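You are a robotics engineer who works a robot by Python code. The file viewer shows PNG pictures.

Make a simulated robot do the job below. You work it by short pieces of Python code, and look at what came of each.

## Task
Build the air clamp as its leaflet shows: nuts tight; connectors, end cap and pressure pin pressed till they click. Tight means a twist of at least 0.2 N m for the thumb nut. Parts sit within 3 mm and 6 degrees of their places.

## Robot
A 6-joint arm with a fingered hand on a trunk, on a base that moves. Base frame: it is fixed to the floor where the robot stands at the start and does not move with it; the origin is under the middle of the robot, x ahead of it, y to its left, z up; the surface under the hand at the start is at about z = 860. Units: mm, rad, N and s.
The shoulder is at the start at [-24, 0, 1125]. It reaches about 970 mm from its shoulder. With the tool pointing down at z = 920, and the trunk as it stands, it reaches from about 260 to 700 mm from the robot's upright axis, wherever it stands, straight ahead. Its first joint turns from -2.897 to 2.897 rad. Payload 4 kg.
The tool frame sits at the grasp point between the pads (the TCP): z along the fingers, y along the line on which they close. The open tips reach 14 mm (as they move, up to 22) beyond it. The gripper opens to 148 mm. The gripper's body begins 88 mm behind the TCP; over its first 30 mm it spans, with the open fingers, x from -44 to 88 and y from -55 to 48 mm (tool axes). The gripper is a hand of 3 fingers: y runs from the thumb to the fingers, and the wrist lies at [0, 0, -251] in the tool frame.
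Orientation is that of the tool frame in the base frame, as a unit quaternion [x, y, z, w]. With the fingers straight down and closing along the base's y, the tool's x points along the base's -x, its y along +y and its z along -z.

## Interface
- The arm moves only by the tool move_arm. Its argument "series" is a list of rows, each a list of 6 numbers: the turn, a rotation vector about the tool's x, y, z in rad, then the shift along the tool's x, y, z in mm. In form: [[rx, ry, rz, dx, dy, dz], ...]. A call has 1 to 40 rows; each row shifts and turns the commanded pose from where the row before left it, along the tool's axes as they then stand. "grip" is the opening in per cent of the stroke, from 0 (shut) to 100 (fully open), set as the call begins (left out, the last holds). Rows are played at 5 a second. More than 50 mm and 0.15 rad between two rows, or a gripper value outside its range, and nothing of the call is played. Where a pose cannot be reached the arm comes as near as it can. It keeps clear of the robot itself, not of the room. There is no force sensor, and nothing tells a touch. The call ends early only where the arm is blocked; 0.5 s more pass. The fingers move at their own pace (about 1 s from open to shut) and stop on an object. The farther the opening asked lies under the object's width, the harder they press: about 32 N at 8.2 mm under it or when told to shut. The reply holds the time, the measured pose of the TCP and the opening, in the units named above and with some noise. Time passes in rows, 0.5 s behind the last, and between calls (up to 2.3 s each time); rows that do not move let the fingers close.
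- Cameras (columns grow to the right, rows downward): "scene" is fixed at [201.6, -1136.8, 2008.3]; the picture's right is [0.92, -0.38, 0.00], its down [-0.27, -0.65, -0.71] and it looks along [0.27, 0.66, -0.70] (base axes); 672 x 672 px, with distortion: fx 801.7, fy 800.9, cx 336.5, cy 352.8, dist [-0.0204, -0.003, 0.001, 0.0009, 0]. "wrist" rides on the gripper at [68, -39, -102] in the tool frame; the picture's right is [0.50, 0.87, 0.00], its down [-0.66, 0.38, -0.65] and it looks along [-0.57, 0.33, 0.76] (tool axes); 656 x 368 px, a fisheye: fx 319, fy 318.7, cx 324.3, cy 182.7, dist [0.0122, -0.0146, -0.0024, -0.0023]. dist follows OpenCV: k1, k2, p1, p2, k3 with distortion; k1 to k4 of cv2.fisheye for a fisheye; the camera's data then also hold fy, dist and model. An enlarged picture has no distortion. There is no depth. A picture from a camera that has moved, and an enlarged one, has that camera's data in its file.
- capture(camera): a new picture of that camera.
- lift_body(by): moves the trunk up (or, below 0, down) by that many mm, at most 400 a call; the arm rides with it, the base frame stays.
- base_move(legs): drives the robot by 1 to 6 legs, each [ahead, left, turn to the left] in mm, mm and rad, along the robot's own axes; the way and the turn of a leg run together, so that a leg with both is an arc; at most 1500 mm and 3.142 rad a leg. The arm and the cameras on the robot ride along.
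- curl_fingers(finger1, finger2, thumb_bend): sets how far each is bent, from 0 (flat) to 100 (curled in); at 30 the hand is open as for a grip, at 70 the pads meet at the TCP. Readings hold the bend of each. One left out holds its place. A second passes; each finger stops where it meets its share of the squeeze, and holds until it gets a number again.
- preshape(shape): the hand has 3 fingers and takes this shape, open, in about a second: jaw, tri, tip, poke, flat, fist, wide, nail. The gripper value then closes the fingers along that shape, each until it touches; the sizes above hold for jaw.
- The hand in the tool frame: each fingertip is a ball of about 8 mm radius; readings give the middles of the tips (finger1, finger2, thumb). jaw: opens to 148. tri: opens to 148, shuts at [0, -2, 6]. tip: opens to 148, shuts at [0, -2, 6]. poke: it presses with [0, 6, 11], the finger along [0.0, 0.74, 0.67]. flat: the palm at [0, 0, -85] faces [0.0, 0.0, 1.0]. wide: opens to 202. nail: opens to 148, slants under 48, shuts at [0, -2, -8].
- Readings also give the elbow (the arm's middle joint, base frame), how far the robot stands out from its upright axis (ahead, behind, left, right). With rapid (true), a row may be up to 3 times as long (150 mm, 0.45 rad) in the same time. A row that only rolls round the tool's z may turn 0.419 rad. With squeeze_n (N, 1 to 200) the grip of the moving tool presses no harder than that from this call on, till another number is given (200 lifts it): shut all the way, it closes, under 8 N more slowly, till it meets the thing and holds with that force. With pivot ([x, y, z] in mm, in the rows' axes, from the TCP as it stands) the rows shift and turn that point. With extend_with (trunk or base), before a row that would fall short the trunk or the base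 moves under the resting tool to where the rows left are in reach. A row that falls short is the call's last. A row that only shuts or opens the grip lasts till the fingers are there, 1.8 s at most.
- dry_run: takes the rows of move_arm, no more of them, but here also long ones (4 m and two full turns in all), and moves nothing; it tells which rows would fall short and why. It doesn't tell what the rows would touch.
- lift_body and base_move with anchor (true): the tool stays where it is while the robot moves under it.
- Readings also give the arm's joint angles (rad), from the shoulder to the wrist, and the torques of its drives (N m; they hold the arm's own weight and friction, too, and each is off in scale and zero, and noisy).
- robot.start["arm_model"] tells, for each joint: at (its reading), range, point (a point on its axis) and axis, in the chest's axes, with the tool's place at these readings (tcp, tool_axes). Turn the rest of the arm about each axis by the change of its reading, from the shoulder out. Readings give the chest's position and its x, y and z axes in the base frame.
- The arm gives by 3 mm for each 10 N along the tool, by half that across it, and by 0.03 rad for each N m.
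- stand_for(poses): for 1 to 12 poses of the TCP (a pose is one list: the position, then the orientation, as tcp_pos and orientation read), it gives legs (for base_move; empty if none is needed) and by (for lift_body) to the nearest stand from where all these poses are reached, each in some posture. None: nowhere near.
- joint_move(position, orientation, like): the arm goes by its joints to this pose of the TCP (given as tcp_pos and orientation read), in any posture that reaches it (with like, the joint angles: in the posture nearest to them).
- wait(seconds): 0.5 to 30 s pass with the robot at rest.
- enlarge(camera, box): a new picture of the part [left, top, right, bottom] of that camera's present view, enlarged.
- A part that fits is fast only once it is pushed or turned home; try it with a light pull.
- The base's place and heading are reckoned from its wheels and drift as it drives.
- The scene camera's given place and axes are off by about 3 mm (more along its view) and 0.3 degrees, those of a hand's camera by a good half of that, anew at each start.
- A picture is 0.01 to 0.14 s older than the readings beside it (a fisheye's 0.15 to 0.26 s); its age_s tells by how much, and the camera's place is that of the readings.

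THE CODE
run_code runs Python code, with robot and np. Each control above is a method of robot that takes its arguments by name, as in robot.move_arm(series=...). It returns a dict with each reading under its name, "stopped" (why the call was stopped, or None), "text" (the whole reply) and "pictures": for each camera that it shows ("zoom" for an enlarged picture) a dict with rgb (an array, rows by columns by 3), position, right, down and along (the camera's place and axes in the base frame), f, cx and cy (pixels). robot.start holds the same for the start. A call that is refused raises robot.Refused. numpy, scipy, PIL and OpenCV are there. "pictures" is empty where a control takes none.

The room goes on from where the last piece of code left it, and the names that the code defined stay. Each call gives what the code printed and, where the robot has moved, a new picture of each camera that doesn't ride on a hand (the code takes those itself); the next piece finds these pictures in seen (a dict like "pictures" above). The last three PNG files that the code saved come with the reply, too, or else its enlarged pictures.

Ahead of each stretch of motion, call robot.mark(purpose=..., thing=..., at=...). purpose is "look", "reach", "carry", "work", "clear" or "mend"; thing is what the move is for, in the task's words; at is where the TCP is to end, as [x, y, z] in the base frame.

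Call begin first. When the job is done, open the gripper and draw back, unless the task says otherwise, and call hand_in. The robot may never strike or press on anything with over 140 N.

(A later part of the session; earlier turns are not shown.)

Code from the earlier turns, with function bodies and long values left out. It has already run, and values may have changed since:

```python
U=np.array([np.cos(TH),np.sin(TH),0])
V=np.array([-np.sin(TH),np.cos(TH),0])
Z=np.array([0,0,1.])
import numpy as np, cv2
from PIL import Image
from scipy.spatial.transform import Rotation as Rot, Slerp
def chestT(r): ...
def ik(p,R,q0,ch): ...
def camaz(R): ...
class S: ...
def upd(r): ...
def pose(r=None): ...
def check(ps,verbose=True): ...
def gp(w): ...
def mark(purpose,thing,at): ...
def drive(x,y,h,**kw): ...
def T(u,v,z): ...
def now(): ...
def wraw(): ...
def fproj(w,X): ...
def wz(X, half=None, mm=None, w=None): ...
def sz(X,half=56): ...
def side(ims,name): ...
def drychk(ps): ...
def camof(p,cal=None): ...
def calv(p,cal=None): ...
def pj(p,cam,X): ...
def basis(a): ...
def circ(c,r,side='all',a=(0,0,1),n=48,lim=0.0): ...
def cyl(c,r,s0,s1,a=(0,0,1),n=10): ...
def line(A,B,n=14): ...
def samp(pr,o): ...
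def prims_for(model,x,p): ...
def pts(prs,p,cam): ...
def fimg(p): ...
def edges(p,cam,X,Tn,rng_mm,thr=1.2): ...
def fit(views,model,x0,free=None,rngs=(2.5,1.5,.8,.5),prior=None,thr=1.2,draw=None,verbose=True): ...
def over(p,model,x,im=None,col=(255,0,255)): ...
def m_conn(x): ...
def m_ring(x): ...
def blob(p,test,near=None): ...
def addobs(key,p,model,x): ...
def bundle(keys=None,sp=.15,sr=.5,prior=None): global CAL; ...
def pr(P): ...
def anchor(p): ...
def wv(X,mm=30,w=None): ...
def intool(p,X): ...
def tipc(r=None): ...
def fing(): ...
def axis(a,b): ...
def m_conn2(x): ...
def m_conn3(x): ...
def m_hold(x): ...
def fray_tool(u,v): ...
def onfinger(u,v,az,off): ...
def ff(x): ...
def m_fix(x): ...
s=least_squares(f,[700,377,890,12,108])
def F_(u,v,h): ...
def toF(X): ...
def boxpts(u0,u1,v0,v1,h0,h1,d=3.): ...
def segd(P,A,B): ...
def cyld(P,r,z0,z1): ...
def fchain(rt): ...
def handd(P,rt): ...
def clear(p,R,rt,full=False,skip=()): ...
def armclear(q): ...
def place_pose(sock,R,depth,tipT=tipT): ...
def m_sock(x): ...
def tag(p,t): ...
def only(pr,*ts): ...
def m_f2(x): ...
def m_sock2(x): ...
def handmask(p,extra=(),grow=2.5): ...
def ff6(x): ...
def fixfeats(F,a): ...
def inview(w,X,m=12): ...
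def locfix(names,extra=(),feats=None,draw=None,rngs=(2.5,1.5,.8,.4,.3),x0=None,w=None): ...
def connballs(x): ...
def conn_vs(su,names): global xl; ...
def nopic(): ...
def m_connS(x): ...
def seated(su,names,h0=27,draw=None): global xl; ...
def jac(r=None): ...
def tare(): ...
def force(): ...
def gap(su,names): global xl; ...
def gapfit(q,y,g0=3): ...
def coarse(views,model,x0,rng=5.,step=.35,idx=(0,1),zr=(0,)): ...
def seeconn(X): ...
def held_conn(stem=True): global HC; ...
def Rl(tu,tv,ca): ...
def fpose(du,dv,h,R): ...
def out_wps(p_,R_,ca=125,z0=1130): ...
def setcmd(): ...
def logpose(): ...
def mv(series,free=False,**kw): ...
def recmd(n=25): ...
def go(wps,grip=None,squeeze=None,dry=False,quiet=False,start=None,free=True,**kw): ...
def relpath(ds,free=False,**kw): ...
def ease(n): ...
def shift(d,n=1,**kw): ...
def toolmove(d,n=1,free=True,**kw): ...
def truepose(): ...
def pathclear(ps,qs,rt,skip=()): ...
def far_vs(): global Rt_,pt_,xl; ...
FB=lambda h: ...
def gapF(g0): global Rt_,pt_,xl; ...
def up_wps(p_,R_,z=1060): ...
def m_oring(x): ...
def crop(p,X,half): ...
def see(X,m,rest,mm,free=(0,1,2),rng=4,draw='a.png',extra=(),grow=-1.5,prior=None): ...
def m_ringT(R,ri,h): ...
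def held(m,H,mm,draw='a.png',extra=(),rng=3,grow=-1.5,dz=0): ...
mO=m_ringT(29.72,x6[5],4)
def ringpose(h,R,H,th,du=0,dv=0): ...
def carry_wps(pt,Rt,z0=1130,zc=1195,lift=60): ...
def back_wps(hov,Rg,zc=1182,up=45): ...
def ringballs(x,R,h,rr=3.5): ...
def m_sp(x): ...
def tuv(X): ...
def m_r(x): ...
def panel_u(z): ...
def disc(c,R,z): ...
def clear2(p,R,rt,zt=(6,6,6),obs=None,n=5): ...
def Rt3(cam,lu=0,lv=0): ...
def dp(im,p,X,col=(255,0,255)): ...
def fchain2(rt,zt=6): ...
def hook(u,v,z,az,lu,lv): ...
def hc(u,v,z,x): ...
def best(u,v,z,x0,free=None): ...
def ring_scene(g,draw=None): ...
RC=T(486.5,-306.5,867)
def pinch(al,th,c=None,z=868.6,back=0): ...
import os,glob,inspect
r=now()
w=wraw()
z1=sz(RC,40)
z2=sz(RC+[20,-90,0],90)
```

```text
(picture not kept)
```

```python
AZ={'f1':30,'f2':150,'th':-90};IDX={'f1':0,'f2':1,'th':2}
def tipv(n,r_,z=6): a=np.radians(AZ[n]);return np.array([r_*np.cos(a),r_*np.sin(a),z])
def pinchG(al,th,ph,inner,outer,c=None,z=868.6,rc=11.9):
    # al rim azimuth (table), th: lean toward al+90 (deg, signed), ph: lean outward
    c=RC if c is None else c
    er=np.cos(np.radians(al))*U+np.sin(np.radians(al))*V;et=np.cross(Z,er)
    d=tipv(outer,1,0)-tipv(inner,1,0);d/=np.linalg.norm(d)
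    A=np.stack([d,np.cross([0,0,1.],d),[0,0,1.]],1);B=np.stack([er,np.cross(-Z,er),-Z],1)
    R=B@A.T
    R=Rot.from_rotvec(et*np.radians(ph)).as_matrix()@Rot.from_rotvec(-er*np.radians(th)).as_matrix()@R
    X=c+27.4*er;X[2]=z
    return X-R@((tipv(inner,rc)+tipv(outer,rc))/2),R
import itertools,time
t0=time.time();res=[]
for inner,outer in itertools.permutations(AZ,2):
    third=[k for k in AZ if k not in (inner,outer)][0]
    for al in range(-140,-29,10):
        for th in (-45,-38,-30,-22,22,30,38,45):
            for ph in (0,8):
                p,R=pinchG(al,th,ph,inner,outer)
                high=(R@tipv(third,1,0))[2]>0
                for r3 in ((16,-1) if high else (-1,)):
                    rt=[0,0,0];rt[IDX[inner]]=17;rt[IDX[outer]]=17;rt[IDX[third]]=r3
                    c=clear2(p,R,rt,n=3)
                    res.append((c[0][0],inner,outer,al,th,ph,r3,round(camaz(R)),c))
res.sort(key=lambda a:-a[0]);print(time.time()-t0)
for a in res[:40]: print(a)
```

```text
26.230576753616333
(10.5, 'f1', 'f2', -30, -30, 8, -1, -173, [(10.5, 'panel', 'f1'), (11.3, 'board', 'f2'), (11.7, 'ped', 'th')])
(10.5, 'f2', 'th', -30, -30, 8, -1, -47, [(10.5, 'panel', 'f2'), (11.3, 'board', 'th'), (11.7, 'ped', 'f1')])
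(10.5, 'th', 'f1', -30, -30, 8, -1, 66, [(10.5, 'panel', 'th'), (11.3, 'board', 'f1'), (11.7, 'ped', 'f2')])
(8.3, 'f1', 'f2', -30, -22, 8, -1, -172, [(8.3, 'panel', 'f1'), (9.2, 'panel', 'palm'), (12.2, 'board', 'f2')])
(8.3, 'f2', 'th', -30, -22, 8, -1, -49, [(8.3, 'panel', 'f2'), (9.2, 'panel', 'palm'), (12.2, 'board', 'th')])
(8.3, 'th', 'f1', -30, -22, 8, -1, 67, [(8.3, 'panel', 'th'), (9.2, 'panel', 'palm'), (12.2, 'board', 'f1')])
(7.3, 'f2', 'th', -40, 30, 8, -1, -55, [(7.3, 'board', 'th'), (7.5, 'gusset', 'palm'), (8.2, 'panel', 'wrist')])
(7.3, 'th', 'f1', -40, 30, 8, -1, 65, [(7.3, 'board', 'f1'), (7.5, 'gusset', 'palm'), (7.7, 'gusset', 'cam')])
(6.8, 'f2', 'th', -40, 30, 8, 16, -55, [(6.8, 'board', 'f1'), (7.3, 'board', 'th'), (7.5, 'gusset', 'palm')])
(6.8, 'th', 'f1', -40, 30, 8, 16, 65, [(6.8, 'board', 'f2'), (7.3, 'board', 'f1'), (7.5, 'gusset', 'palm')])
(5.5, 'f1', 'f2', -40, -30, 8, -1, 177, [(5.5, 'board', 'f2'), (6.8, 'panel', 'f1'), (8.5, 'ped', 'th')])
(5.5, 'f2', 'th', -40, -30, 8, -1, -57, [(5.5, 'board', 'th'), (6.8, 'panel', 'f2'), (8.5, 'ped', 'f1')])
(5.5, 'th', 'f1', -40, -30, 8, -1, 56, [(5.5, 'board', 'f1'), (6.8, 'panel', 'th'), (8.5, 'ped', 'f2')])
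(5.3, 'f1', 'f2', -40, -22, 8, -1, 178, [(5.3, 'panel', 'f1'), (6.0, 'board', 'f2'), (6.3, 'panel', 'palm')])
(5.3, 'f2', 'th', -40, -22, 8, -1, -59, [(5.3, 'panel', 'f2'), (6.0, 'board', 'th'), (6.3, 'panel', 'palm')])
(5.3, 'th', 'f1', -40, -22, 8, -1, 57, [(5.3, 'panel', 'th'), (6.0, 'board', 'f1'), (6.3, 'panel', 'palm')])
(5.1, 'f1', 'th', -140, 30, 8, -1, 145, [(5.1, 'cap', 'f2'), (5.5, 'board', 'th'), (14.2, 'panel', 'f2')])
(5.1, 'f2', 'f1', -140, 30, 8, -1, -102, [(5.1, 'cap', 'th'), (5.5, 'board', 'f1'), (14.2, 'panel', 'th')])
(5.1, 'th', 'f2', -140, 30, 8, -1, 25, [(5.1, 'cap', 'f1'), (5.5, 'board', 'f2'), (14.2, 'panel', 'f1')])
(5.0, 'f1', 'th', -140, 22, 8, -1, 144, [(5.0, 'panel', 'palm'), (6.1, 'board', 'th'), (7.8, 'panel', 'f2')])
(5.0, 'f2', 'f1', -140, 22, 8, -1, -100, [(5.0, 'panel', 'palm'), (6.1, 'board', 'f1'), (7.8, 'panel', 'th')])
(5.0, 'th', 'f2', -140, 22, 8, -1, 23, [(5.0, 'panel', 'palm'), (6.1, 'board', 'f2'), (7.8, 'panel', 'f1')])
(3.5, 'f1', 'f2', -30, -38, 0, -1, -175, [(3.5, 'ped', 'th'), (6.3, 'panel', 'f1'), (11.2, 'board', 'th')])
(3.5, 'f2', 'th', -30, -38, 0, -1, -44, [(3.5, 'ped', 'f1'), (6.3, 'panel', 'f2'), (11.2, 'board', 'f1')])
(3.4, 'f1', 'f2', -30, -38, 8, -1, -176, [(3.4, 'ped', 'th'), (10.1, 'board', 'f2'), (10.9, 'cap', 'f2')])
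(3.4, 'f2', 'th', -30, -38, 8, -1, -45, [(3.4, 'ped', 'f1'), (6.2, 'cap', 'cam'), (10.1, 'board', 'th')])
(3.4, 'th', 'f1', -30, -38, 8, -1, 64, [(3.4, 'ped', 'f2'), (10.1, 'board', 'f1'), (10.9, 'cap', 'f1')])
(3.1, 'f1', 'f2', -30, -30, 0, -1, -173, [(3.1, 'panel', 'f1'), (8.2, 'panel', 'palm'), (11.7, 'ped', 'th')])
(3.1, 'f2', 'th', -30, -30, 0, -1, -46, [(3.1, 'panel', 'f2'), (8.2, 'panel', 'palm'), (11.7, 'ped', 'f1')])
(2.8, 'f1', 'th', -140, 30, 0, -1, 141, [(2.8, 'cap', 'f2'), (7.1, 'board', 'th'), (10.0, 'panel', 'cam')])
(2.8, 'f2', 'f1', -140, 30, 0, -1, -103, [(2.8, 'cap', 'th'), (7.1, 'board', 'f1'), (13.8, 'panel', 'palm')])
(2.8, 'th', 'f2', -140, 30, 0, -1, 24, [(2.8, 'cap', 'f1'), (7.1, 'board', 'f2'), (13.8, 'panel', 'palm')])
(2.3, 'f1', 'th', -130, 22, 0, -1, 151, [(2.3, 'board', 'th'), (3.0, 'panel', 'palm'), (8.4, 'cap', 'f2')])
(2.3, 'f2', 'f1', -130, 22, 0, -1, -91, [(2.3, 'board', 'f1'), (3.0, 'panel', 'palm'), (8.4, 'cap', 'th')])
(2.3, 'th', 'f2', -130, 22, 0, -1, 32, [(2.3, 'board', 'f2'), (3.0, 'panel', 'palm'), (8.4, 'cap', 'f1')])
(1.9, 'f2', 'th', -50, 30, 8, 16, -65, [(1.9, 'board', 'th'), (6.3, 'board', 'f1'), (15.4, 'panel', 'wrist')])
(1.9, 'f2', 'th', -50, 30, 8, -1, -65, [(1.9, 'board', 'th'), (15.4, 'panel', 'wrist'), (20.2, 'gusset', 'palm')])
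(1.9, 'f2', 'th', -50, 38, 8, 16, -63, [(1.9, 'board', 'th'), (8.9, 'board', 'f1'), (11.6, 'gusset', 'palm')])
(1.9, 'f2', 'th', -50, 38, 8, -1, -63, [(1.9, 'board', 'th'), (11.6, 'gusset', 'palm'), (19.8, 'gusset', 'wrist')])
(1.9, 'th', 'f1', -50, 30, 8, 16, 55, [(1.9, 'board', 'f1'), (6.3, 'board', 'f2'), (15.4, 'panel', 'wrist')])
at 137 s; pictures: none, as the robot has not moved
```

```python
Rn=Rt3(30,0,-21);PN=RC-27.4*V;PN[2]=865
hov=PN-Rn[:,2]*62
print(tuv(hov),camaz(Rn))
mark('mend','O-ring',hov)
shift([0,0,30],2)
r=upd(robot.preshape(shape='nail'));print(r['text'])
p_,R_=S.cmd
ps,qs=go([(p_+[0,0,2]-V*0,Rt3(-25,0,-6)),(hov+Z*8-V*22,Rt3(22,0,-18)),(hov,Rn)],dry=True,rstep=.15)
for (a,B),q in list(zip(ps,qs))[::2]: print(tuv(a).round(),round(camaz(B)),clear2(a,B,25,n=2),armclear(q))
```

```text
[ 486.5 -356.1  922.9] 39.124796656179775
at [557.9, -316.5, 944.1] w 27.8 t 137.5
time: 138.4
tcp_pos: [558.0, -316.5, 944.0]
orientation: [-0.536, 0.843, 0.0, -0.049]
width: 138.2
shape: nail
bend: [32.0, 30.0, 33.0]
fingertips: [[67.5, 39.5, 7.7], [-71.1, 40.7, 6.0], [0.4, -76.7, 8.6]]
joint angles: [0.955, 0.375, 0.0, 1.625, 0.068, 1.056, 2.782]
joint torques: [2.29, -19.28, 1.06, -6.36, -0.2, -0.17, -0.06]
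elbow: [363.6, -71.3, 1334.8]
trunk travel left (down, up): [-176.0, 141.0]
robot x, y, heading: [221.0, 50.4, 0.179]
stands out: [347.0, 313.0, 358.0, 523.0]
chest position: [153.4, 34.6, 1031.6]
chest axes: [[0.9662, 0.1774, -0.1871], [-0.1806, 0.9836, 0.0], [0.184, 0.0338, 0.9823]]
ik err 0.0 margins [1.82, 1.59, 0.94, 2.51, 0.69, 0.23] end [1.02, 0.47, 0.0, 1.6, 0.35, 1.32, 0.37] rows 17
every row is in reach
[ 489. -416.  945.] -85 [(34.2, 'cap', 'th'), (39.0, 'cap', 'f2')] 41.5
[ 489. -416.  946.] -75 [(34.4, 'cap', 'th'), (37.9, 'panel', 'f2')] 39.2
[ 489. -416.  946.] -59 [(35.2, 'cap', 'th'), (42.0, 'panel', 'f2')] 43.3
[ 489. -416.  946.] -42 [(36.2, 'cap', 'th'), (46.3, 'cap', 'f1')] 55.1
[ 489. -416.  947.] -26 [(37.7, 'cap', 'th'), (41.9, 'cap', 'f1')] 61.5
[ 489. -412.  946.] -9 [(36.4, 'cap', 'f1'), (37.9, 'cap', 'th')] 62.3
[ 488. -399.  940.] 7 [(28.1, 'cap', 'f1'), (35.6, 'cap', 'th')] 49.9
[ 487. -386.  934.] 23 [(20.8, 'cap', 'f1'), (27.6, 'panel', 'th')] 30.5
[ 486. -365.  926.] 36 [(6.5, 'panel', 'th'), (12.3, 'cap', 'f1')] 9.3
at 139 s; pictures: scene
```

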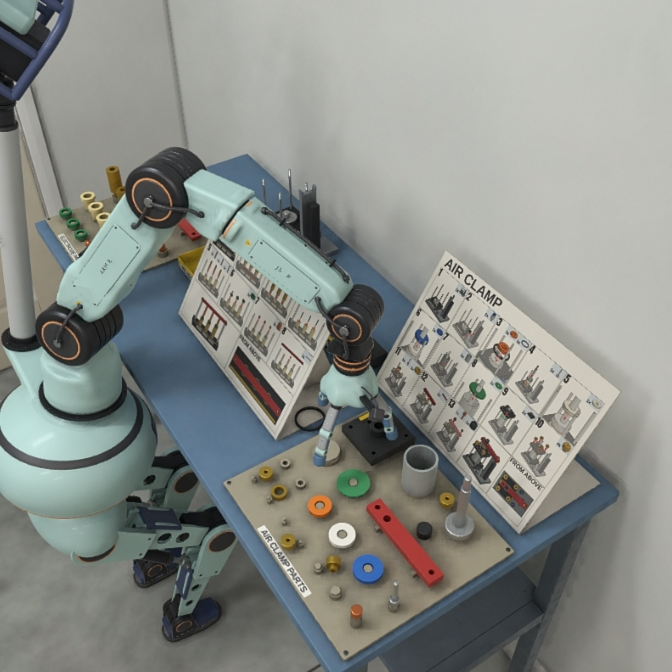

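```python
hov=T(487,-372,917)
p_,R_=S.cmd
wps=[(p_+[0,0,1],Rt3(-35,0,-4)),(T(487.5,-395,935),Rt3(10,0,-15)),(hov,Rn)]
ps,qs=go(wps,dry=True,rstep=.15,acc=22)
for (a,B),q in list(zip(ps,qs))[-6:]: print(tuv(a).round(),round(camaz(B)),clear2(a,B,30,n=3),armclear(q))
mark('mend','O-ring',hov)
r=go(wps,grip=gp(18),rstep=.15,acc=22);fing()
w=wraw();Image.fromarray(w['rgb']).resize((1312,736)).save('a.png')
p_,R_=pose();z1=wv(p_,mm=28);z2=sz(p_,45);side([z1,z2],'b.png');nopic()
```

```text
ik err 0.0 margins [1.82, 1.55, 0.94, 2.52, 0.67, 0.23] end [1.04, 0.51, 0.0, 1.55, 0.35, 1.33, 0.36] rows 17
every row is in reach
[ 488. -402.  939.] 6 [(25.5, 'cap', 'f1'), (34.6, 'cap', 'th'), (42.9, 'ped', 'f2')] 53.8
[ 488. -398.  937.] 14 [(22.3, 'cap', 'f1'), (34.6, 'cap', 'th'), (40.3, 'ped', 'f2')] 46.0
[ 488. -393.  933.] 21 [(18.0, 'cap', 'f1'), (32.9, 'panel', 'th'), (34.3, 'cap', 'th')] 38.2
[ 487. -385.  927.] 29 [(11.7, 'cap', 'f1'), (24.1, 'panel', 'th'), (28.5, 'ped', 'f2')] 29.4
[ 487. -376.  920.] 36 [(5.2, 'cap', 'f1'), (15.9, 'panel', 'th'), (20.2, 'ped', 'f2')] 21.3
[ 487. -372.  917.] 39 [(2.1, 'cap', 'f1'), (12.1, 'panel', 'th'), (16.0, 'ped', 'f2')] 17.5
at [ 548.3 -274.8  915.9] err [ 0.2 -0.6 -1.1] rot err [1.0, -1.0, 6.0] cmd err [ 0.1 -0.1 -0.1] w 18.3 t 142.5
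tips [[15.4, 7.6, -7.6], [-15.4, 7.6, -8.8], [-0.4, -17.1, -8.7]] centre [-0.   0.  -8.4] r 17.2 w 18.3 [71.0, 71.0, 58.0]
at 142 s; pictures: scene, a.png, b.png, n.png
```

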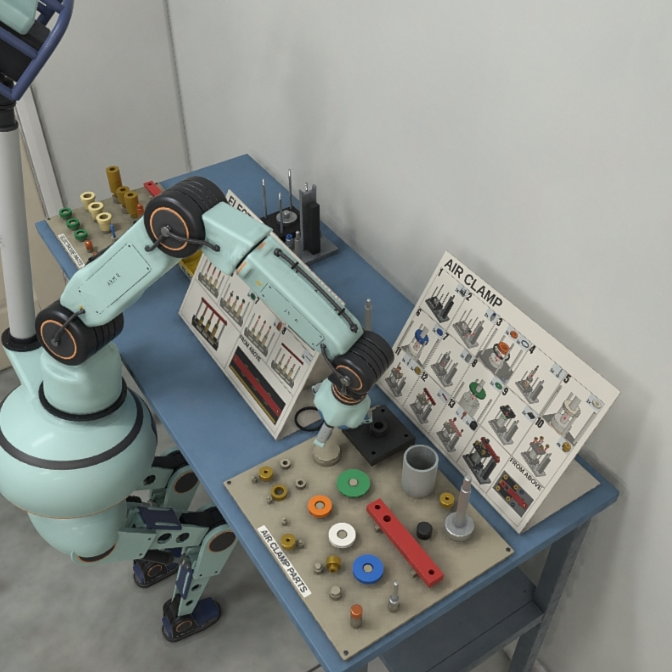

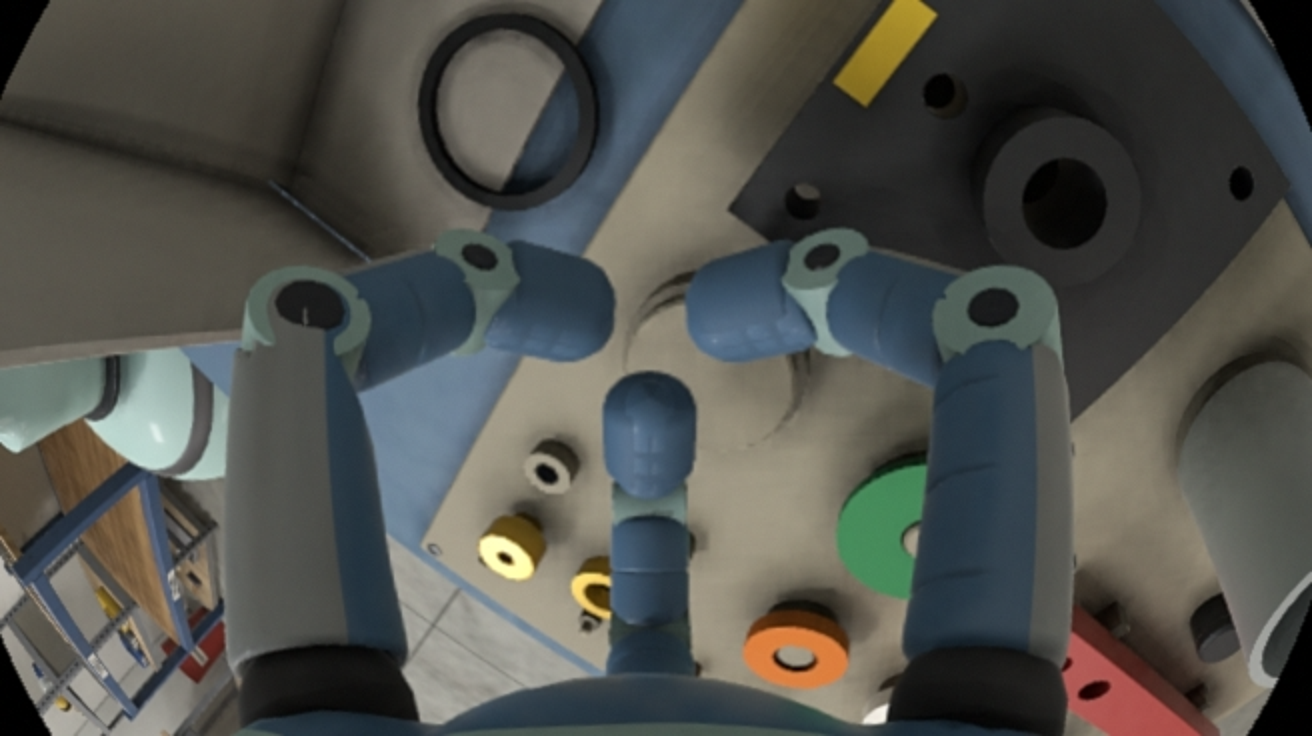

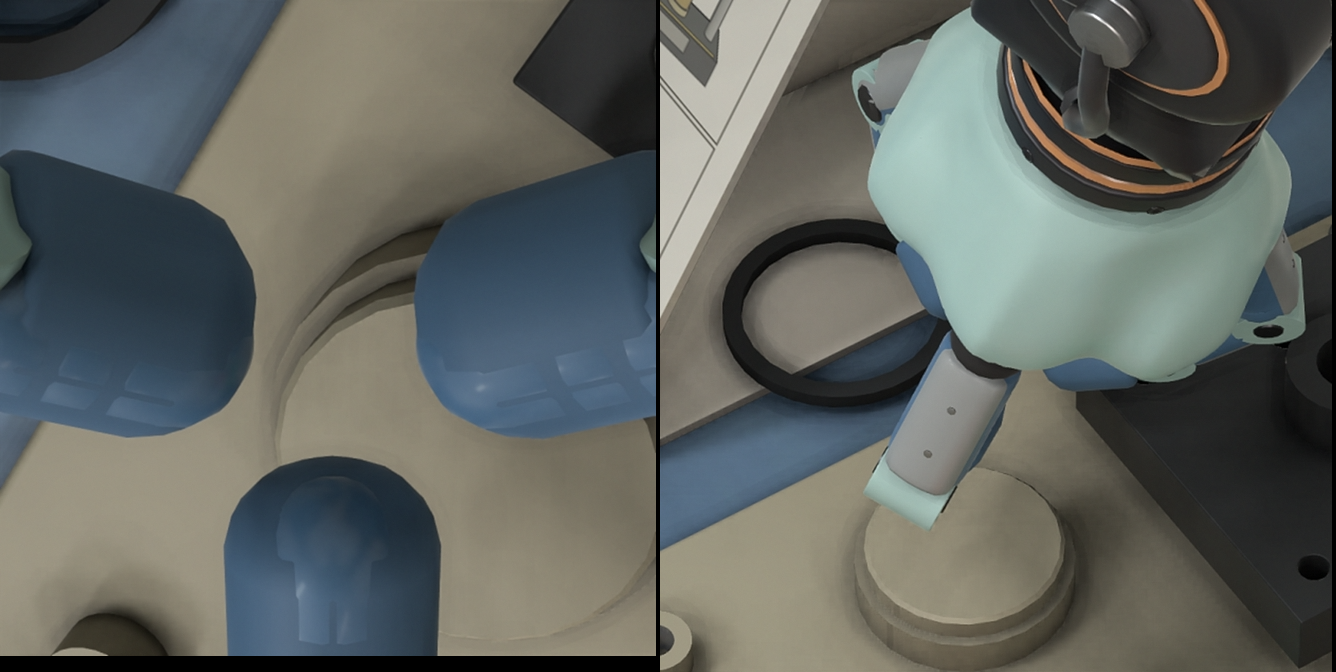

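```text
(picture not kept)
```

```python
def fray(w,px):
    x=(px[0]-w['cx'])/w['f'];y=(px[1]-w['cy'])/w['fy'];td=np.hypot(x,y);k=w['dist'];th=td
    for _ in range(20): th=td/(1+k[0]*th**2+k[1]*th**4+k[2]*th**6+k[3]*th**8)
    return np.sin(th)*(x*np.array(w['right'])+y*np.array(w['down']))/td+np.cos(th)*np.array(w['along'])
p_,R_=pose();o=R_.T@(w['position']-p_)
for nm,az,pxs,sg in (('th',-90,[(308,304),(480,257)],1),('f1',30,[(993,307),(822,257)],-1)):
    e=np.array([np.cos(np.radians(az)),np.sin(np.radians(az)),0]);n=np.cross(Z,e)*sg
    for px in pxs:
        d=R_.T@fray(w,np.array(px)/2);t=(8.5-o@n)/(d@n);X=o+t*d;print(nm,round(X@e,1),round(X[2],1))
pv,x=see(RC,mO,[0,0],42,free=(0,1,2),draw='a.png');print(tuv(x[:3]))
```

```text
th 54.8 -42.6
th 36.0 -17.1
f1 54.9 -43.3
f1 36.6 -17.6
fit [531.78, -205.49, 864.22, 0.0, 0.0] sd [0.04, 0.03, 0.08] n 141 / 141 inl 138 med 0.060
in tool [ -2.84 -47.83  73.84]
[ 483.9 -301.5  864.2]
at 142 s; pictures: a.png
```

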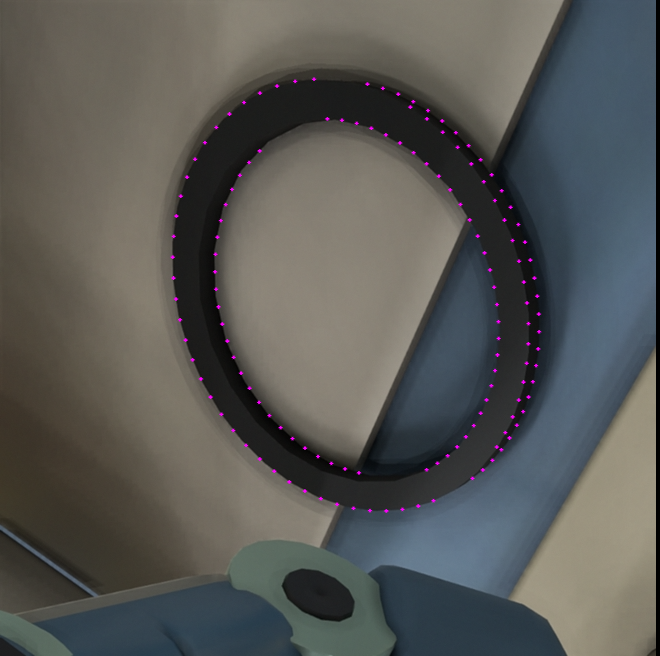

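```python
RX=x.copy();dz=RX[2]-867
z1=wv(T(490,-335,863),mm=50);z2=wv(T(515,-365,885),mm=40)
def dr(p,Xs,im=None):
    im=p['rgb'].copy() if im is None else im
    for q in pj(p,camof(p),np.array(Xs)): cv2.circle(im,(int(round(q[0]*16)),int(round(q[1]*16))),20,(255,0,255),-1,cv2.LINE_AA,4)
    return im
def m_e(x): return [line(T(455,x[0],863+dz),T(520,x[0],863+dz),30)]
xf=fit([z1],m_e,[-312.],rngs=(3,1.5,.5))
def m_b(x): return [line(T(470,x[0],866+dz),T(525,x[0],866+dz),30)]
xb=fit([z1],m_b,[-345.],rngs=(4,1.5,.5))
def m_c(x): return [line(T(x[0],x[1],896+dz),T(x[0]+30,x[1]+x[2],896+dz),20),line(T(x[0],x[1],896+dz),T(x[0]+x[2]/3,x[1]-10,896+dz),10)]
xc=fit([z2],m_c,[510,-369.,0],rngs=(4,1.5,.5))
side([over(z1,m_e,xf,over(z1,m_b,xb)),over(z2,m_c,xc)],'a.png');nopic()
```

```text
fit [-310.99] sd [0.06] n 26 / 30 inl 24 med 0.100
fit [-343.98] sd [0.09] n 30 / 30 inl 26 med 0.137
fit [509.02, -370.99, 0.18] sd [0.01, 0.01, 0.02] n 30 / 30 inl 30 med 0.008
at 142 s; pictures: a.png, n.png
```

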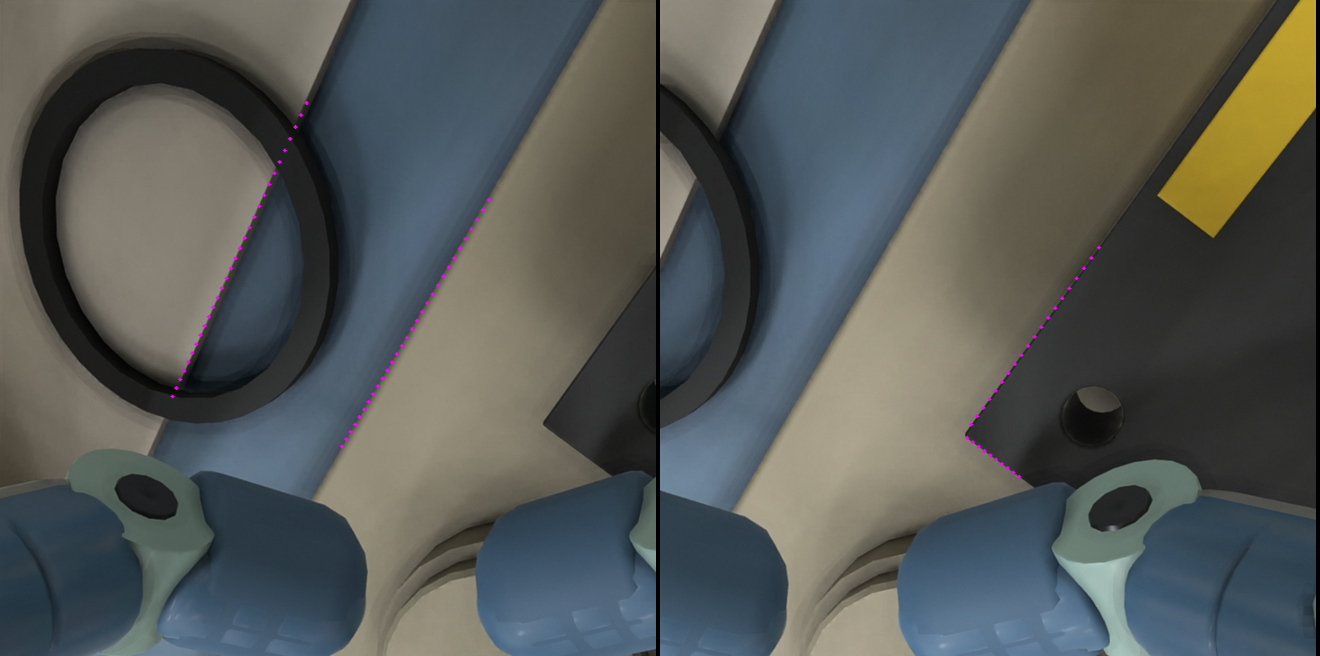

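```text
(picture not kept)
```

```python
res=[]
for du in (8,16,28):
  c=RC+du*U-6.5*V
  for inner,outer in (('th','f1'),('f1','th')):
    third='f2'
    for al in (-30,-36,-42,-48,-135,-142):
        for th in (-40,-34,-28,-22,-16,16,22,28,34):
            if (al>-90)==(th>0): continue
            for ph in (0,3):
                p,R=pinchG(al,th,ph,inner,outer,c=c,z=868.2)
                high=(R@tipv(third,1,0))[2]>0
                for r3 in ((14,) if high else (-1,)):
                    rt=[14.5,r3,14.5]
                    cl=[a for a in clear2(p,R,rt,n=5) if not(a[1]=='board' and a[2]==outer)][:3]
                    res.append((cl[0][0],du,inner,outer,al,th,ph,r3,round(camaz(R)),cl))
for du in (8,16,28):
    for r3 in (-1,14):
        for a in sorted([a for a in res if a[1]==du and a[7]==r3],key=lambda a:-a[0])[:5]: print(a)
```

```text
(10.5, 8, 'th', 'f1', -36, -28, 3, -1, 63, [(10.5, 'cap', 'f2'), (10.8, 'cap', 'f1'), (10.9, 'ped', 'f2')])
(10.0, 8, 'th', 'f1', -36, -22, 3, -1, 63, [(10.0, 'panel', 'palm'), (10.0, 'panel', 'th'), (10.7, 'cap', 'f2')])
(9.6, 8, 'th', 'f1', -36, -28, 0, -1, 65, [(9.6, 'panel', 'th'), (9.7, 'panel', 'cam'), (10.8, 'ped', 'f2')])
(7.7, 8, 'th', 'f1', -42, -22, 3, -1, 57, [(7.7, 'panel', 'palm'), (7.8, 'panel', 'th'), (9.3, 'cap', 'f1')])
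(7.6, 8, 'th', 'f1', -30, -22, 0, -1, 71, [(7.6, 'cap', 'f2'), (8.2, 'panel', 'palm'), (8.5, 'panel', 'th')])
(-2.1, 8, 'f1', 'th', -30, -16, 3, 14, -110, [(-2.1, 'cap', 'th'), (-2.0, 'panel', 'palm'), (7.8, 'panel', 'wrist')])
(-3.6, 8, 'th', 'f1', -135, 28, 0, 14, -34, [(-3.6, 'panel', 'f2'), (-1.1, 'ped', 'f1'), (9.7, 'cap', 'cam')])
(-4.1, 8, 'f1', 'th', -30, -22, 0, 14, -109, [(-4.1, 'cap', 'th'), (1.0, 'panel', 'palm'), (16.4, 'board', 'f1')])
(-4.3, 8, 'th', 'f1', -142, 28, 0, 14, -41, [(-4.3, 'panel', 'f2'), (0.5, 'ped', 'f1'), (7.3, 'cap', 'cam')])
(-4.8, 8, 'th', 'f1', -135, 28, 3, 14, -33, [(-4.8, 'panel', 'f2'), (-2.8, 'ped', 'f1'), (9.9, 'cap', 'cam')])
(8.6, 16, 'th', 'f1', -42, -22, 3, -1, 57, [(8.6, 'cap', 'f2'), (9.2, 'cap', 'f1'), (10.8, 'panel', 'palm')])
(8.5, 16, 'th', 'f1', -42, -28, 0, -1, 59, [(8.5, 'cap', 'f1'), (9.7, 'cap', 'f2'), (11.2, 'panel', 'th')])
(6.6, 16, 'th', 'f1', -42, -28, 3, -1, 57, [(6.6, 'cap', 'f1'), (8.2, 'cap', 'f2'), (12.3, 'ped', 'f2')])
(6.4, 16, 'th', 'f1', -42, -22, 0, -1, 59, [(6.4, 'panel', 'palm'), (9.2, 'panel', 'th'), (10.2, 'cap', 'f2')])
(5.9, 16, 'th', 'f1', -36, -16, 3, -1, 64, [(5.9, 'cap', 'f2'), (7.0, 'panel', 'palm'), (15.0, 'panel', 'th')])
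(1.0, 16, 'th', 'f1', -142, 28, 0, 14, -41, [(1.0, 'ped', 'f1'), (2.6, 'panel', 'f2'), (8.1, 'cap', 'cam')])
(0.6, 16, 'th', 'f1', -135, 28, 0, 14, -34, [(0.6, 'ped', 'f1'), (3.4, 'panel', 'f2'), (7.5, 'cap', 'cam')])
(-0.8, 16, 'th', 'f1', -135, 22, 0, 14, -34, [(-0.8, 'panel', 'f2'), (2.7, 'ped', 'f1'), (3.7, 'panel', 'palm')])
(-0.8, 16, 'th', 'f1', -142, 28, 3, 14, -40, [(-0.8, 'ped', 'f1'), (0.5, 'panel', 'f2'), (7.5, 'cap', 'cam')])
(-1.2, 16, 'th', 'f1', -135, 28, 3, 14, -33, [(-1.2, 'ped', 'f1'), (1.7, 'panel', 'f2'), (7.7, 'cap', 'cam')])
(5.7, 28, 'th', 'f1', -48, -16, 3, -1, 52, [(5.7, 'cap', 'f2'), (6.8, 'panel', 'palm'), (7.4, 'cap', 'f1')])
(5.3, 28, 'th', 'f1', -48, -22, 0, -1, 53, [(5.3, 'cap', 'f2'), (7.0, 'panel', 'palm'), (7.1, 'cap', 'f1')])
(4.9, 28, 'th', 'f1', -48, -28, 0, -1, 53, [(4.9, 'cap', 'f1'), (5.1, 'cap', 'f2'), (12.0, 'panel', 'palm')])
(4.7, 28, 'f1', 'th', -135, 16, 0, -1, 146, [(4.7, 'cap', 'f2'), (5.5, 'panel', 'cam'), (9.9, 'panel', 'wrist')])
(4.2, 28, 'th', 'f1', -30, -16, 0, -1, 71, [(4.2, 'cap', 'f2'), (7.4, 'panel', 'palm'), (16.4, 'panel', 'wrist')])
(7.5, 28, 'th', 'f1', -135, 22, 0, 14, -34, [(7.5, 'ped', 'f1'), (9.2, 'panel', 'f2'), (11.1, 'panel', 'palm')])
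(6.7, 28, 'th', 'f1', -142, 22, 0, 14, -41, [(6.7, 'ped', 'f1'), (7.3, 'panel', 'f2'), (7.9, 'panel', 'palm')])
(6.0, 28, 'th', 'f1', -135, 28, 0, 14, -34, [(6.0, 'ped', 'f1'), (8.6, 'cap', 'cam'), (9.2, 'cap', 'f1')])
(5.6, 28, 'th', 'f1', -135, 22, 3, 14, -33, [(5.6, 'ped', 'f1'), (7.7, 'panel', 'f2'), (11.3, 'panel', 'palm')])
(4.7, 28, 'th', 'f1', -142, 22, 3, 14, -40, [(4.7, 'ped', 'f1'), (5.3, 'panel', 'f2'), (7.8, 'panel', 'palm')])
at 142 s; pictures: none, as the robot has not moved
```

```python
mark('mend','O-ring',pose()[0])
r=upd(robot.curl_fingers(finger1=62,finger2=100,thumb_bend=62));print(r['bend'],r['fingertips'],r['stopped'])
w=wraw();Image.fromarray(w['rgb']).resize((1312,736)).save('a.png')
```

```text
[70.0, 82.0, 63.0] [[11.8, 6.5, -2.1], [0.9, -0.7, -21.2], [-0.8, -12.3, -4.4]] None
at 144 s; pictures: scene, a.png
```

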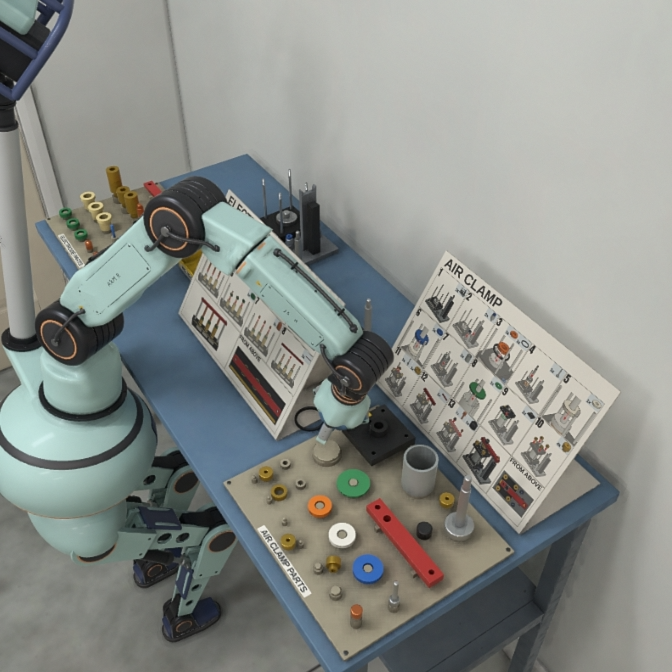

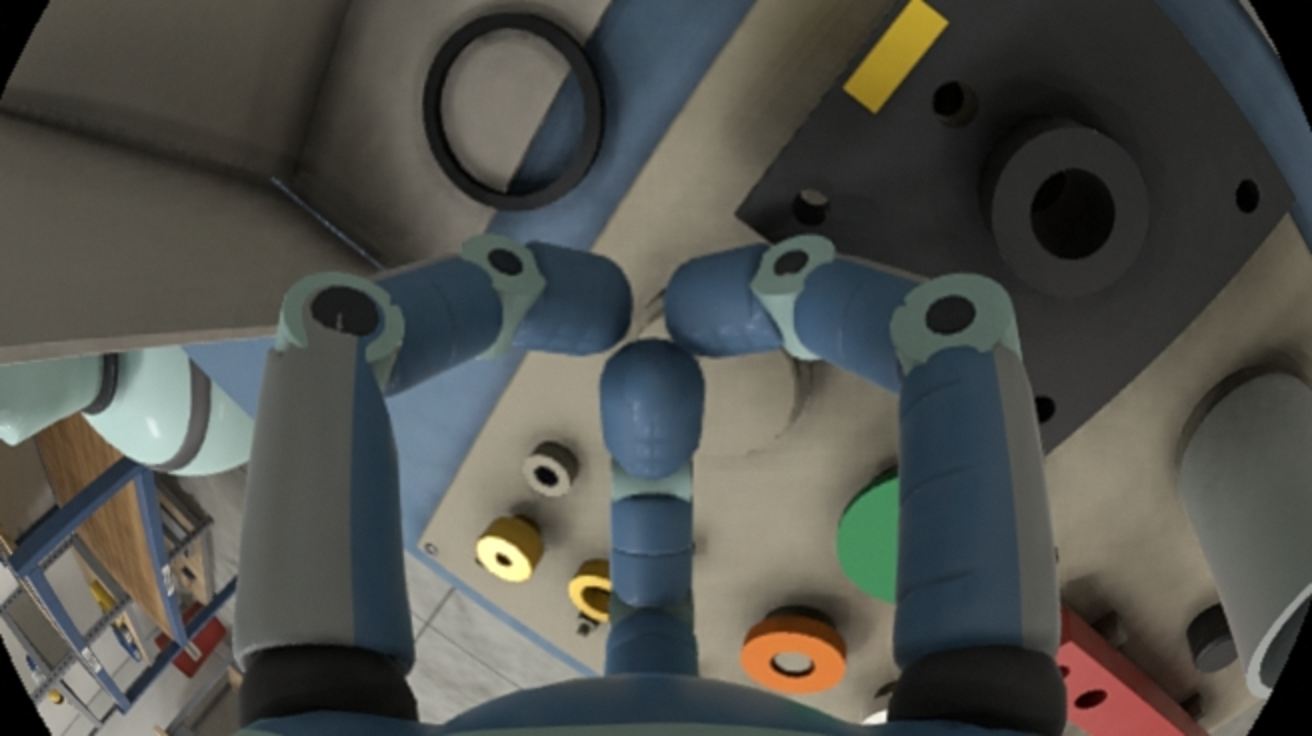

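```python
r=now();print(r['time'],r['bend'],r['fingertips'],r['stopped'])
w=wraw();Image.fromarray(w['rgb']).resize((1312,736)).save('a.png')
```

```text
144.2 [67.0, 89.0, 63.0] [[15.2, 8.2, 1.3], [8.5, -5.0, -30.3], [-0.8, -12.3, -4.4]] None
at 144 s; pictures: scene, a.png
```

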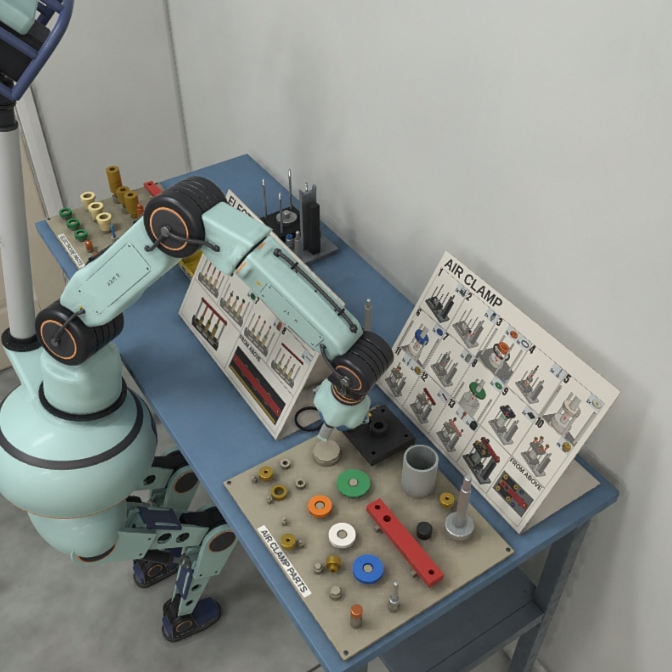

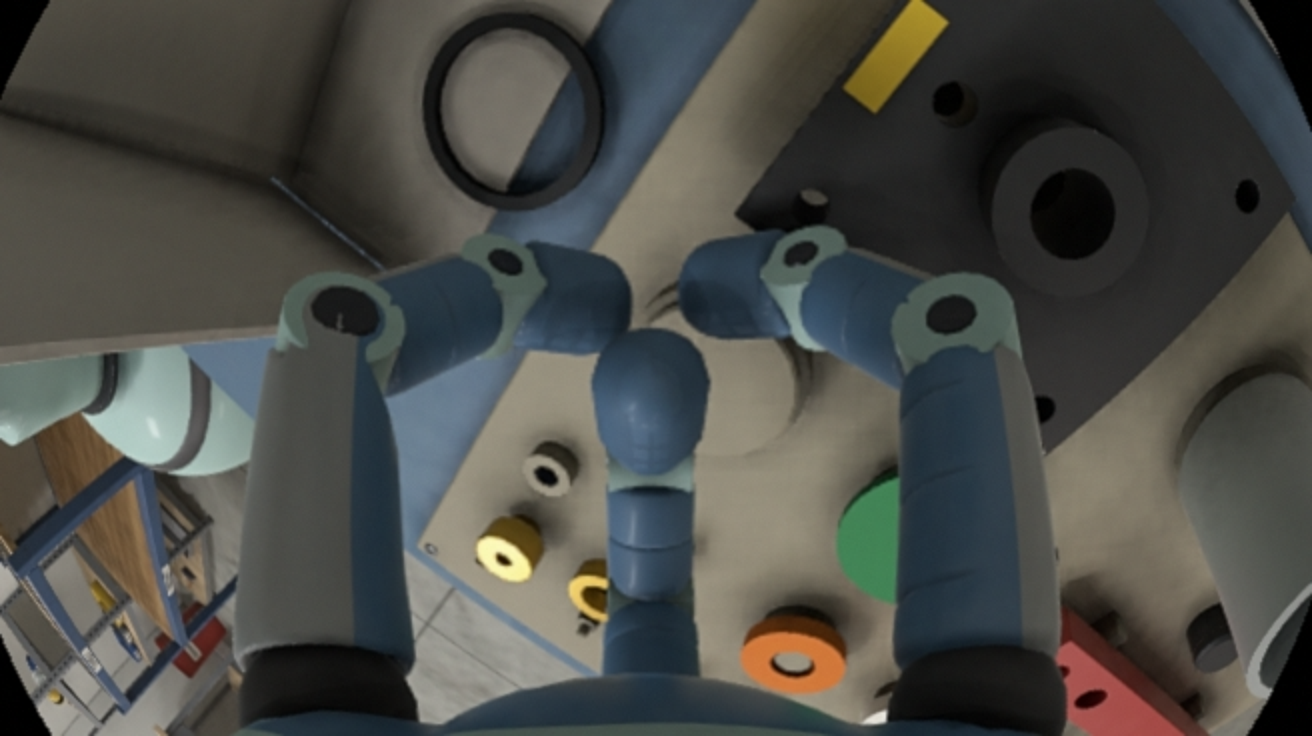

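```python
AL=-39
pg,Rg=pinchG(AL,-26,1,'th','f1',c=RC,z=868.2)
er=np.cos(np.radians(AL))*U+np.sin(np.radians(AL))*V
hov=pg+Z*20-er*1
print(tuv(hov),camaz(Rg))
p_,R_=S.cmd
Rm=Slerp([0,1],Rot.from_matrix([R_,Rg]))
wps=[(T(494,-347,908),Rm(.55).as_matrix()),(hov,Rg)]
ps,qs=go(wps,dry=True,step=22,acc=10,rstep=.1)
for (a,B),q in list(zip(ps,qs)): print(tuv(a).round(),round(camaz(B)),clear2(a,B,[22,-1,20],n=3),armclear(q))
for d in (0,10): 
    a=pg+er*d;q,e=ik(a,Rg,qs[-1],chestT(S.r));print(clear2(a,Rg,[18,-1,14],n=4),armclear(q))
```

```text
[ 502.  -329.3  891. ] 61.1293706500964
ik err 0.0 margins [1.79, 1.55, 0.73, 2.21, 0.67, 2.64] end [1.07, 0.42, 0.0, 1.84, 0.65, 1.11, -0.27] rows 7
every row is in reach
[ 487. -372.  917.] 39 [(4.7, 'cap', 'f1'), (18.0, 'panel', 'th'), (24.7, 'ped', 'f1')] 17.6
[ 488. -368.  916.] 41 [(3.5, 'cap', 'f1'), (14.3, 'panel', 'th'), (26.1, 'ped', 'f1')] 14.0
[ 490. -361.  913.] 44 [(2.3, 'cap', 'f1'), (7.5, 'panel', 'th'), (29.9, 'ped', 'f1')] 7.4
[ 492. -353.  910.] 47 [(1.3, 'panel', 'th'), (6.7, 'cap', 'f1'), (22.2, 'panel', 'cam')] 1.8
[ 495. -346.  906.] 51 [(-3.1, 'panel', 'th'), (11.0, 'panel', 'cam'), (12.6, 'cap', 'f1')] -1.5
[ 498. -339.  900.] 55 [(-6.3, 'panel', 'th'), (2.6, 'panel', 'cam'), (9.9, 'panel', 'palm')] -4.2
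[ 501. -332.  894.] 59 [(-8.3, 'panel', 'th'), (-1.6, 'panel', 'cam'), (3.9, 'panel', 'palm')] -5.1
[ 502. -329.  891.] 61 [(-9.7, 'panel', 'th'), (-3.2, 'panel', 'cam'), (1.0, 'panel', 'palm')] -5.5
[(-1.0, 'panel', 'th'), (1.7, 'panel', 'palm'), (7.3, 'panel', 'cam'), (7.4, 'board', 'f1')] 2.4
[(1.8, 'board', 'f1'), (8.1, 'panel', 'th'), (9.5, 'panel', 'palm'), (10.8, 'cap', 'f1')] 10.3
at 144 s; pictures: scene
```

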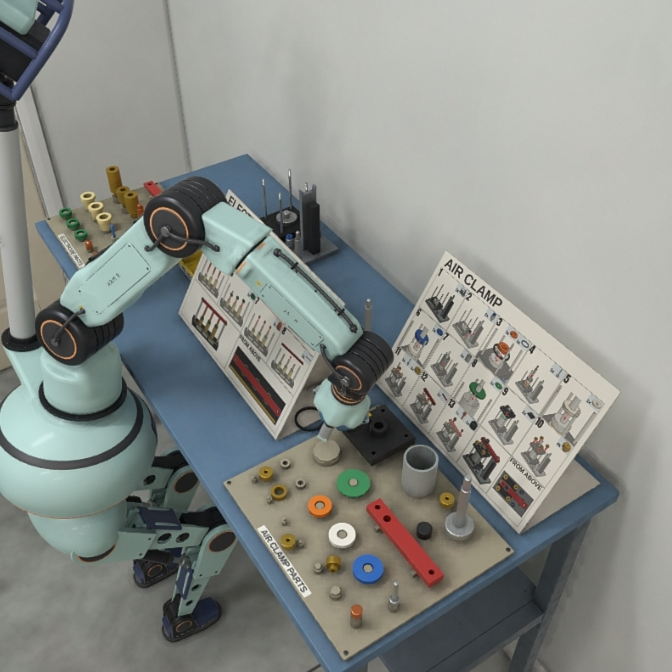

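```python
AL=-33
er=np.cos(np.radians(AL))*U+np.sin(np.radians(AL))*V
OFF=RX[:3]-RC;print(tuv(OFF))
pg,Rg=pinchG(AL,-29,7,'th','f1',c=RC,z=869.8)
hov=pg+Z*14+er*9
p_,R_=S.cmd
Rm=Slerp([0,1],Rot.from_matrix([R_,Rg]))
wps=[(T(500,-357,911)+OFF*.5,Rm(.35).as_matrix()),(T(510,-341,898)+OFF*.8,Rm(.8).as_matrix()),(hov+OFF,Rg)]
ps,qs=go(wps,dry=True,step=22,acc=10,rstep=.08,blend=15)
for (a,B),q in list(zip(ps,qs)): print(tuv(a).round(),round(camaz(B)),clear2(a-OFF,B,[22,-1,22],n=3),armclear(q))
for d,h in ((9,14),(0,9),(-2,6),(-2,0),(5,0),(11,-1)): 
    a=pg+er*d+Z*h;q,e=ik(a,Rg,qs[-1],chestT(S.r));print(d,h,clear2(a,Rg,[19,-1,13],n=4),armclear(q))
```

```text
[-2.6  5.  -2.8]
ik err 0.0 margins [1.82, 1.53, 0.87, 2.28, 0.67, 2.64] end [1.04, 0.53, 0.0, 1.69, 0.58, 1.26, -0.24] rows 8
every row is in reach
[ 487. -372.  917.] 39 [(6.5, 'cap', 'f1'), (21.8, 'panel', 'th'), (27.4, 'ped', 'f1')] 17.6
[ 489. -369.  916.] 41 [(5.1, 'cap', 'f1'), (19.3, 'panel', 'th'), (29.0, 'ped', 'f1')] 15.3
[ 494. -362.  913.] 44 [(3.4, 'cap', 'f1'), (14.9, 'panel', 'th'), (31.0, 'cap', 'th')] 11.6
[ 498. -355.  909.] 47 [(3.2, 'cap', 'f1'), (11.5, 'panel', 'th'), (30.0, 'board', 'f1')] 9.2
[ 502. -349.  905.] 51 [(6.6, 'cap', 'f1'), (9.8, 'panel', 'th'), (26.7, 'board', 'f1')] 8.0
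[ 505. -343.  900.] 54 [(8.7, 'panel', 'th'), (10.8, 'cap', 'f1'), (23.3, 'board', 'f1')] 7.4
[ 508. -337.  895.] 58 [(8.1, 'panel', 'th'), (14.9, 'cap', 'f1'), (19.4, 'board', 'f1')] 7.3
[ 509. -331.  888.] 62 [(8.3, 'panel', 'th'), (15.4, 'board', 'f1'), (16.1, 'panel', 'cam')] 8.3
[ 510. -328.  883.] 64 [(8.6, 'panel', 'th'), (13.4, 'cap', 'f2'), (14.3, 'board', 'f1')] 8.8
9 14 [(11.5, 'panel', 'th'), (13.4, 'cap', 'f2'), (14.2, 'board', 'f1'), (14.7, 'panel', 'cam')] 11.6
0 9 [(5.2, 'panel', 'th'), (9.6, 'panel', 'cam'), (12.7, 'panel', 'palm'), (14.8, 'board', 'f1')] 6.3
-2 6 [(4.5, 'panel', 'th'), (9.5, 'panel', 'cam'), (11.7, 'panel', 'palm'), (14.2, 'board', 'f1')] 5.6
-2 0 [(6.8, 'panel', 'th'), (11.3, 'board', 'f1'), (12.3, 'panel', 'palm'), (12.4, 'ped', 'f2')] 8.6
5 0 [(7.9, 'board', 'f1'), (11.7, 'cap', 'f2'), (12.7, 'ped', 'f2'), (13.1, 'panel', 'th')] 14.6
11 -1 [(4.6, 'board', 'f1'), (5.9, 'cap', 'f2'), (10.7, 'cap', 'f1'), (12.7, 'ped', 'f2')] 20.3
at 144 s; pictures: scene
```

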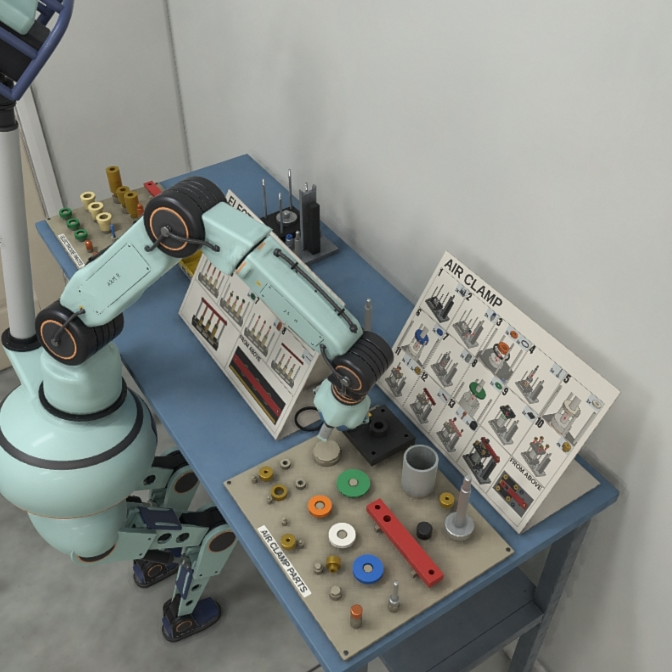

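```python
wps=[(T(500,-357,914)+OFF*.5,Rm(.35).as_matrix()),(T(510,-341,899)+OFF*.8,Rm(.8).as_matrix()),(hov+OFF,Rg)]
mark('mend','O-ring',hov+OFF)
r=go(wps,step=22,acc=10,rstep=.08,blend=15,squeeze=8);print(r['bend'],r['fingertips'])
r=upd(robot.curl_fingers(thumb_bend=67));print(r['bend'],r['fingertips'],r['stopped'])
w=wraw();Image.fromarray(w['rgb']).resize((1312,736)).save('a.png')
```

```text
at [ 562.6 -228.6  879.2] err [-0.1 -1.7 -4.2] rot err [1.0, -2.0, -2.0] cmd err [-0.  -0.1 -0.2] w 18.3 t 146.2
[62.0, 100.0, 63.0] [[19.7, 12.6, 5.7], [18.2, -10.3, -44.7], [-0.8, -12.3, -4.4]]
[62.0, 100.0, 68.0] [[19.7, 12.6, 5.7], [18.2, -10.3, -44.7], [0.3, -4.6, -3.5]] None
at 147 s; pictures: scene, a.png
```

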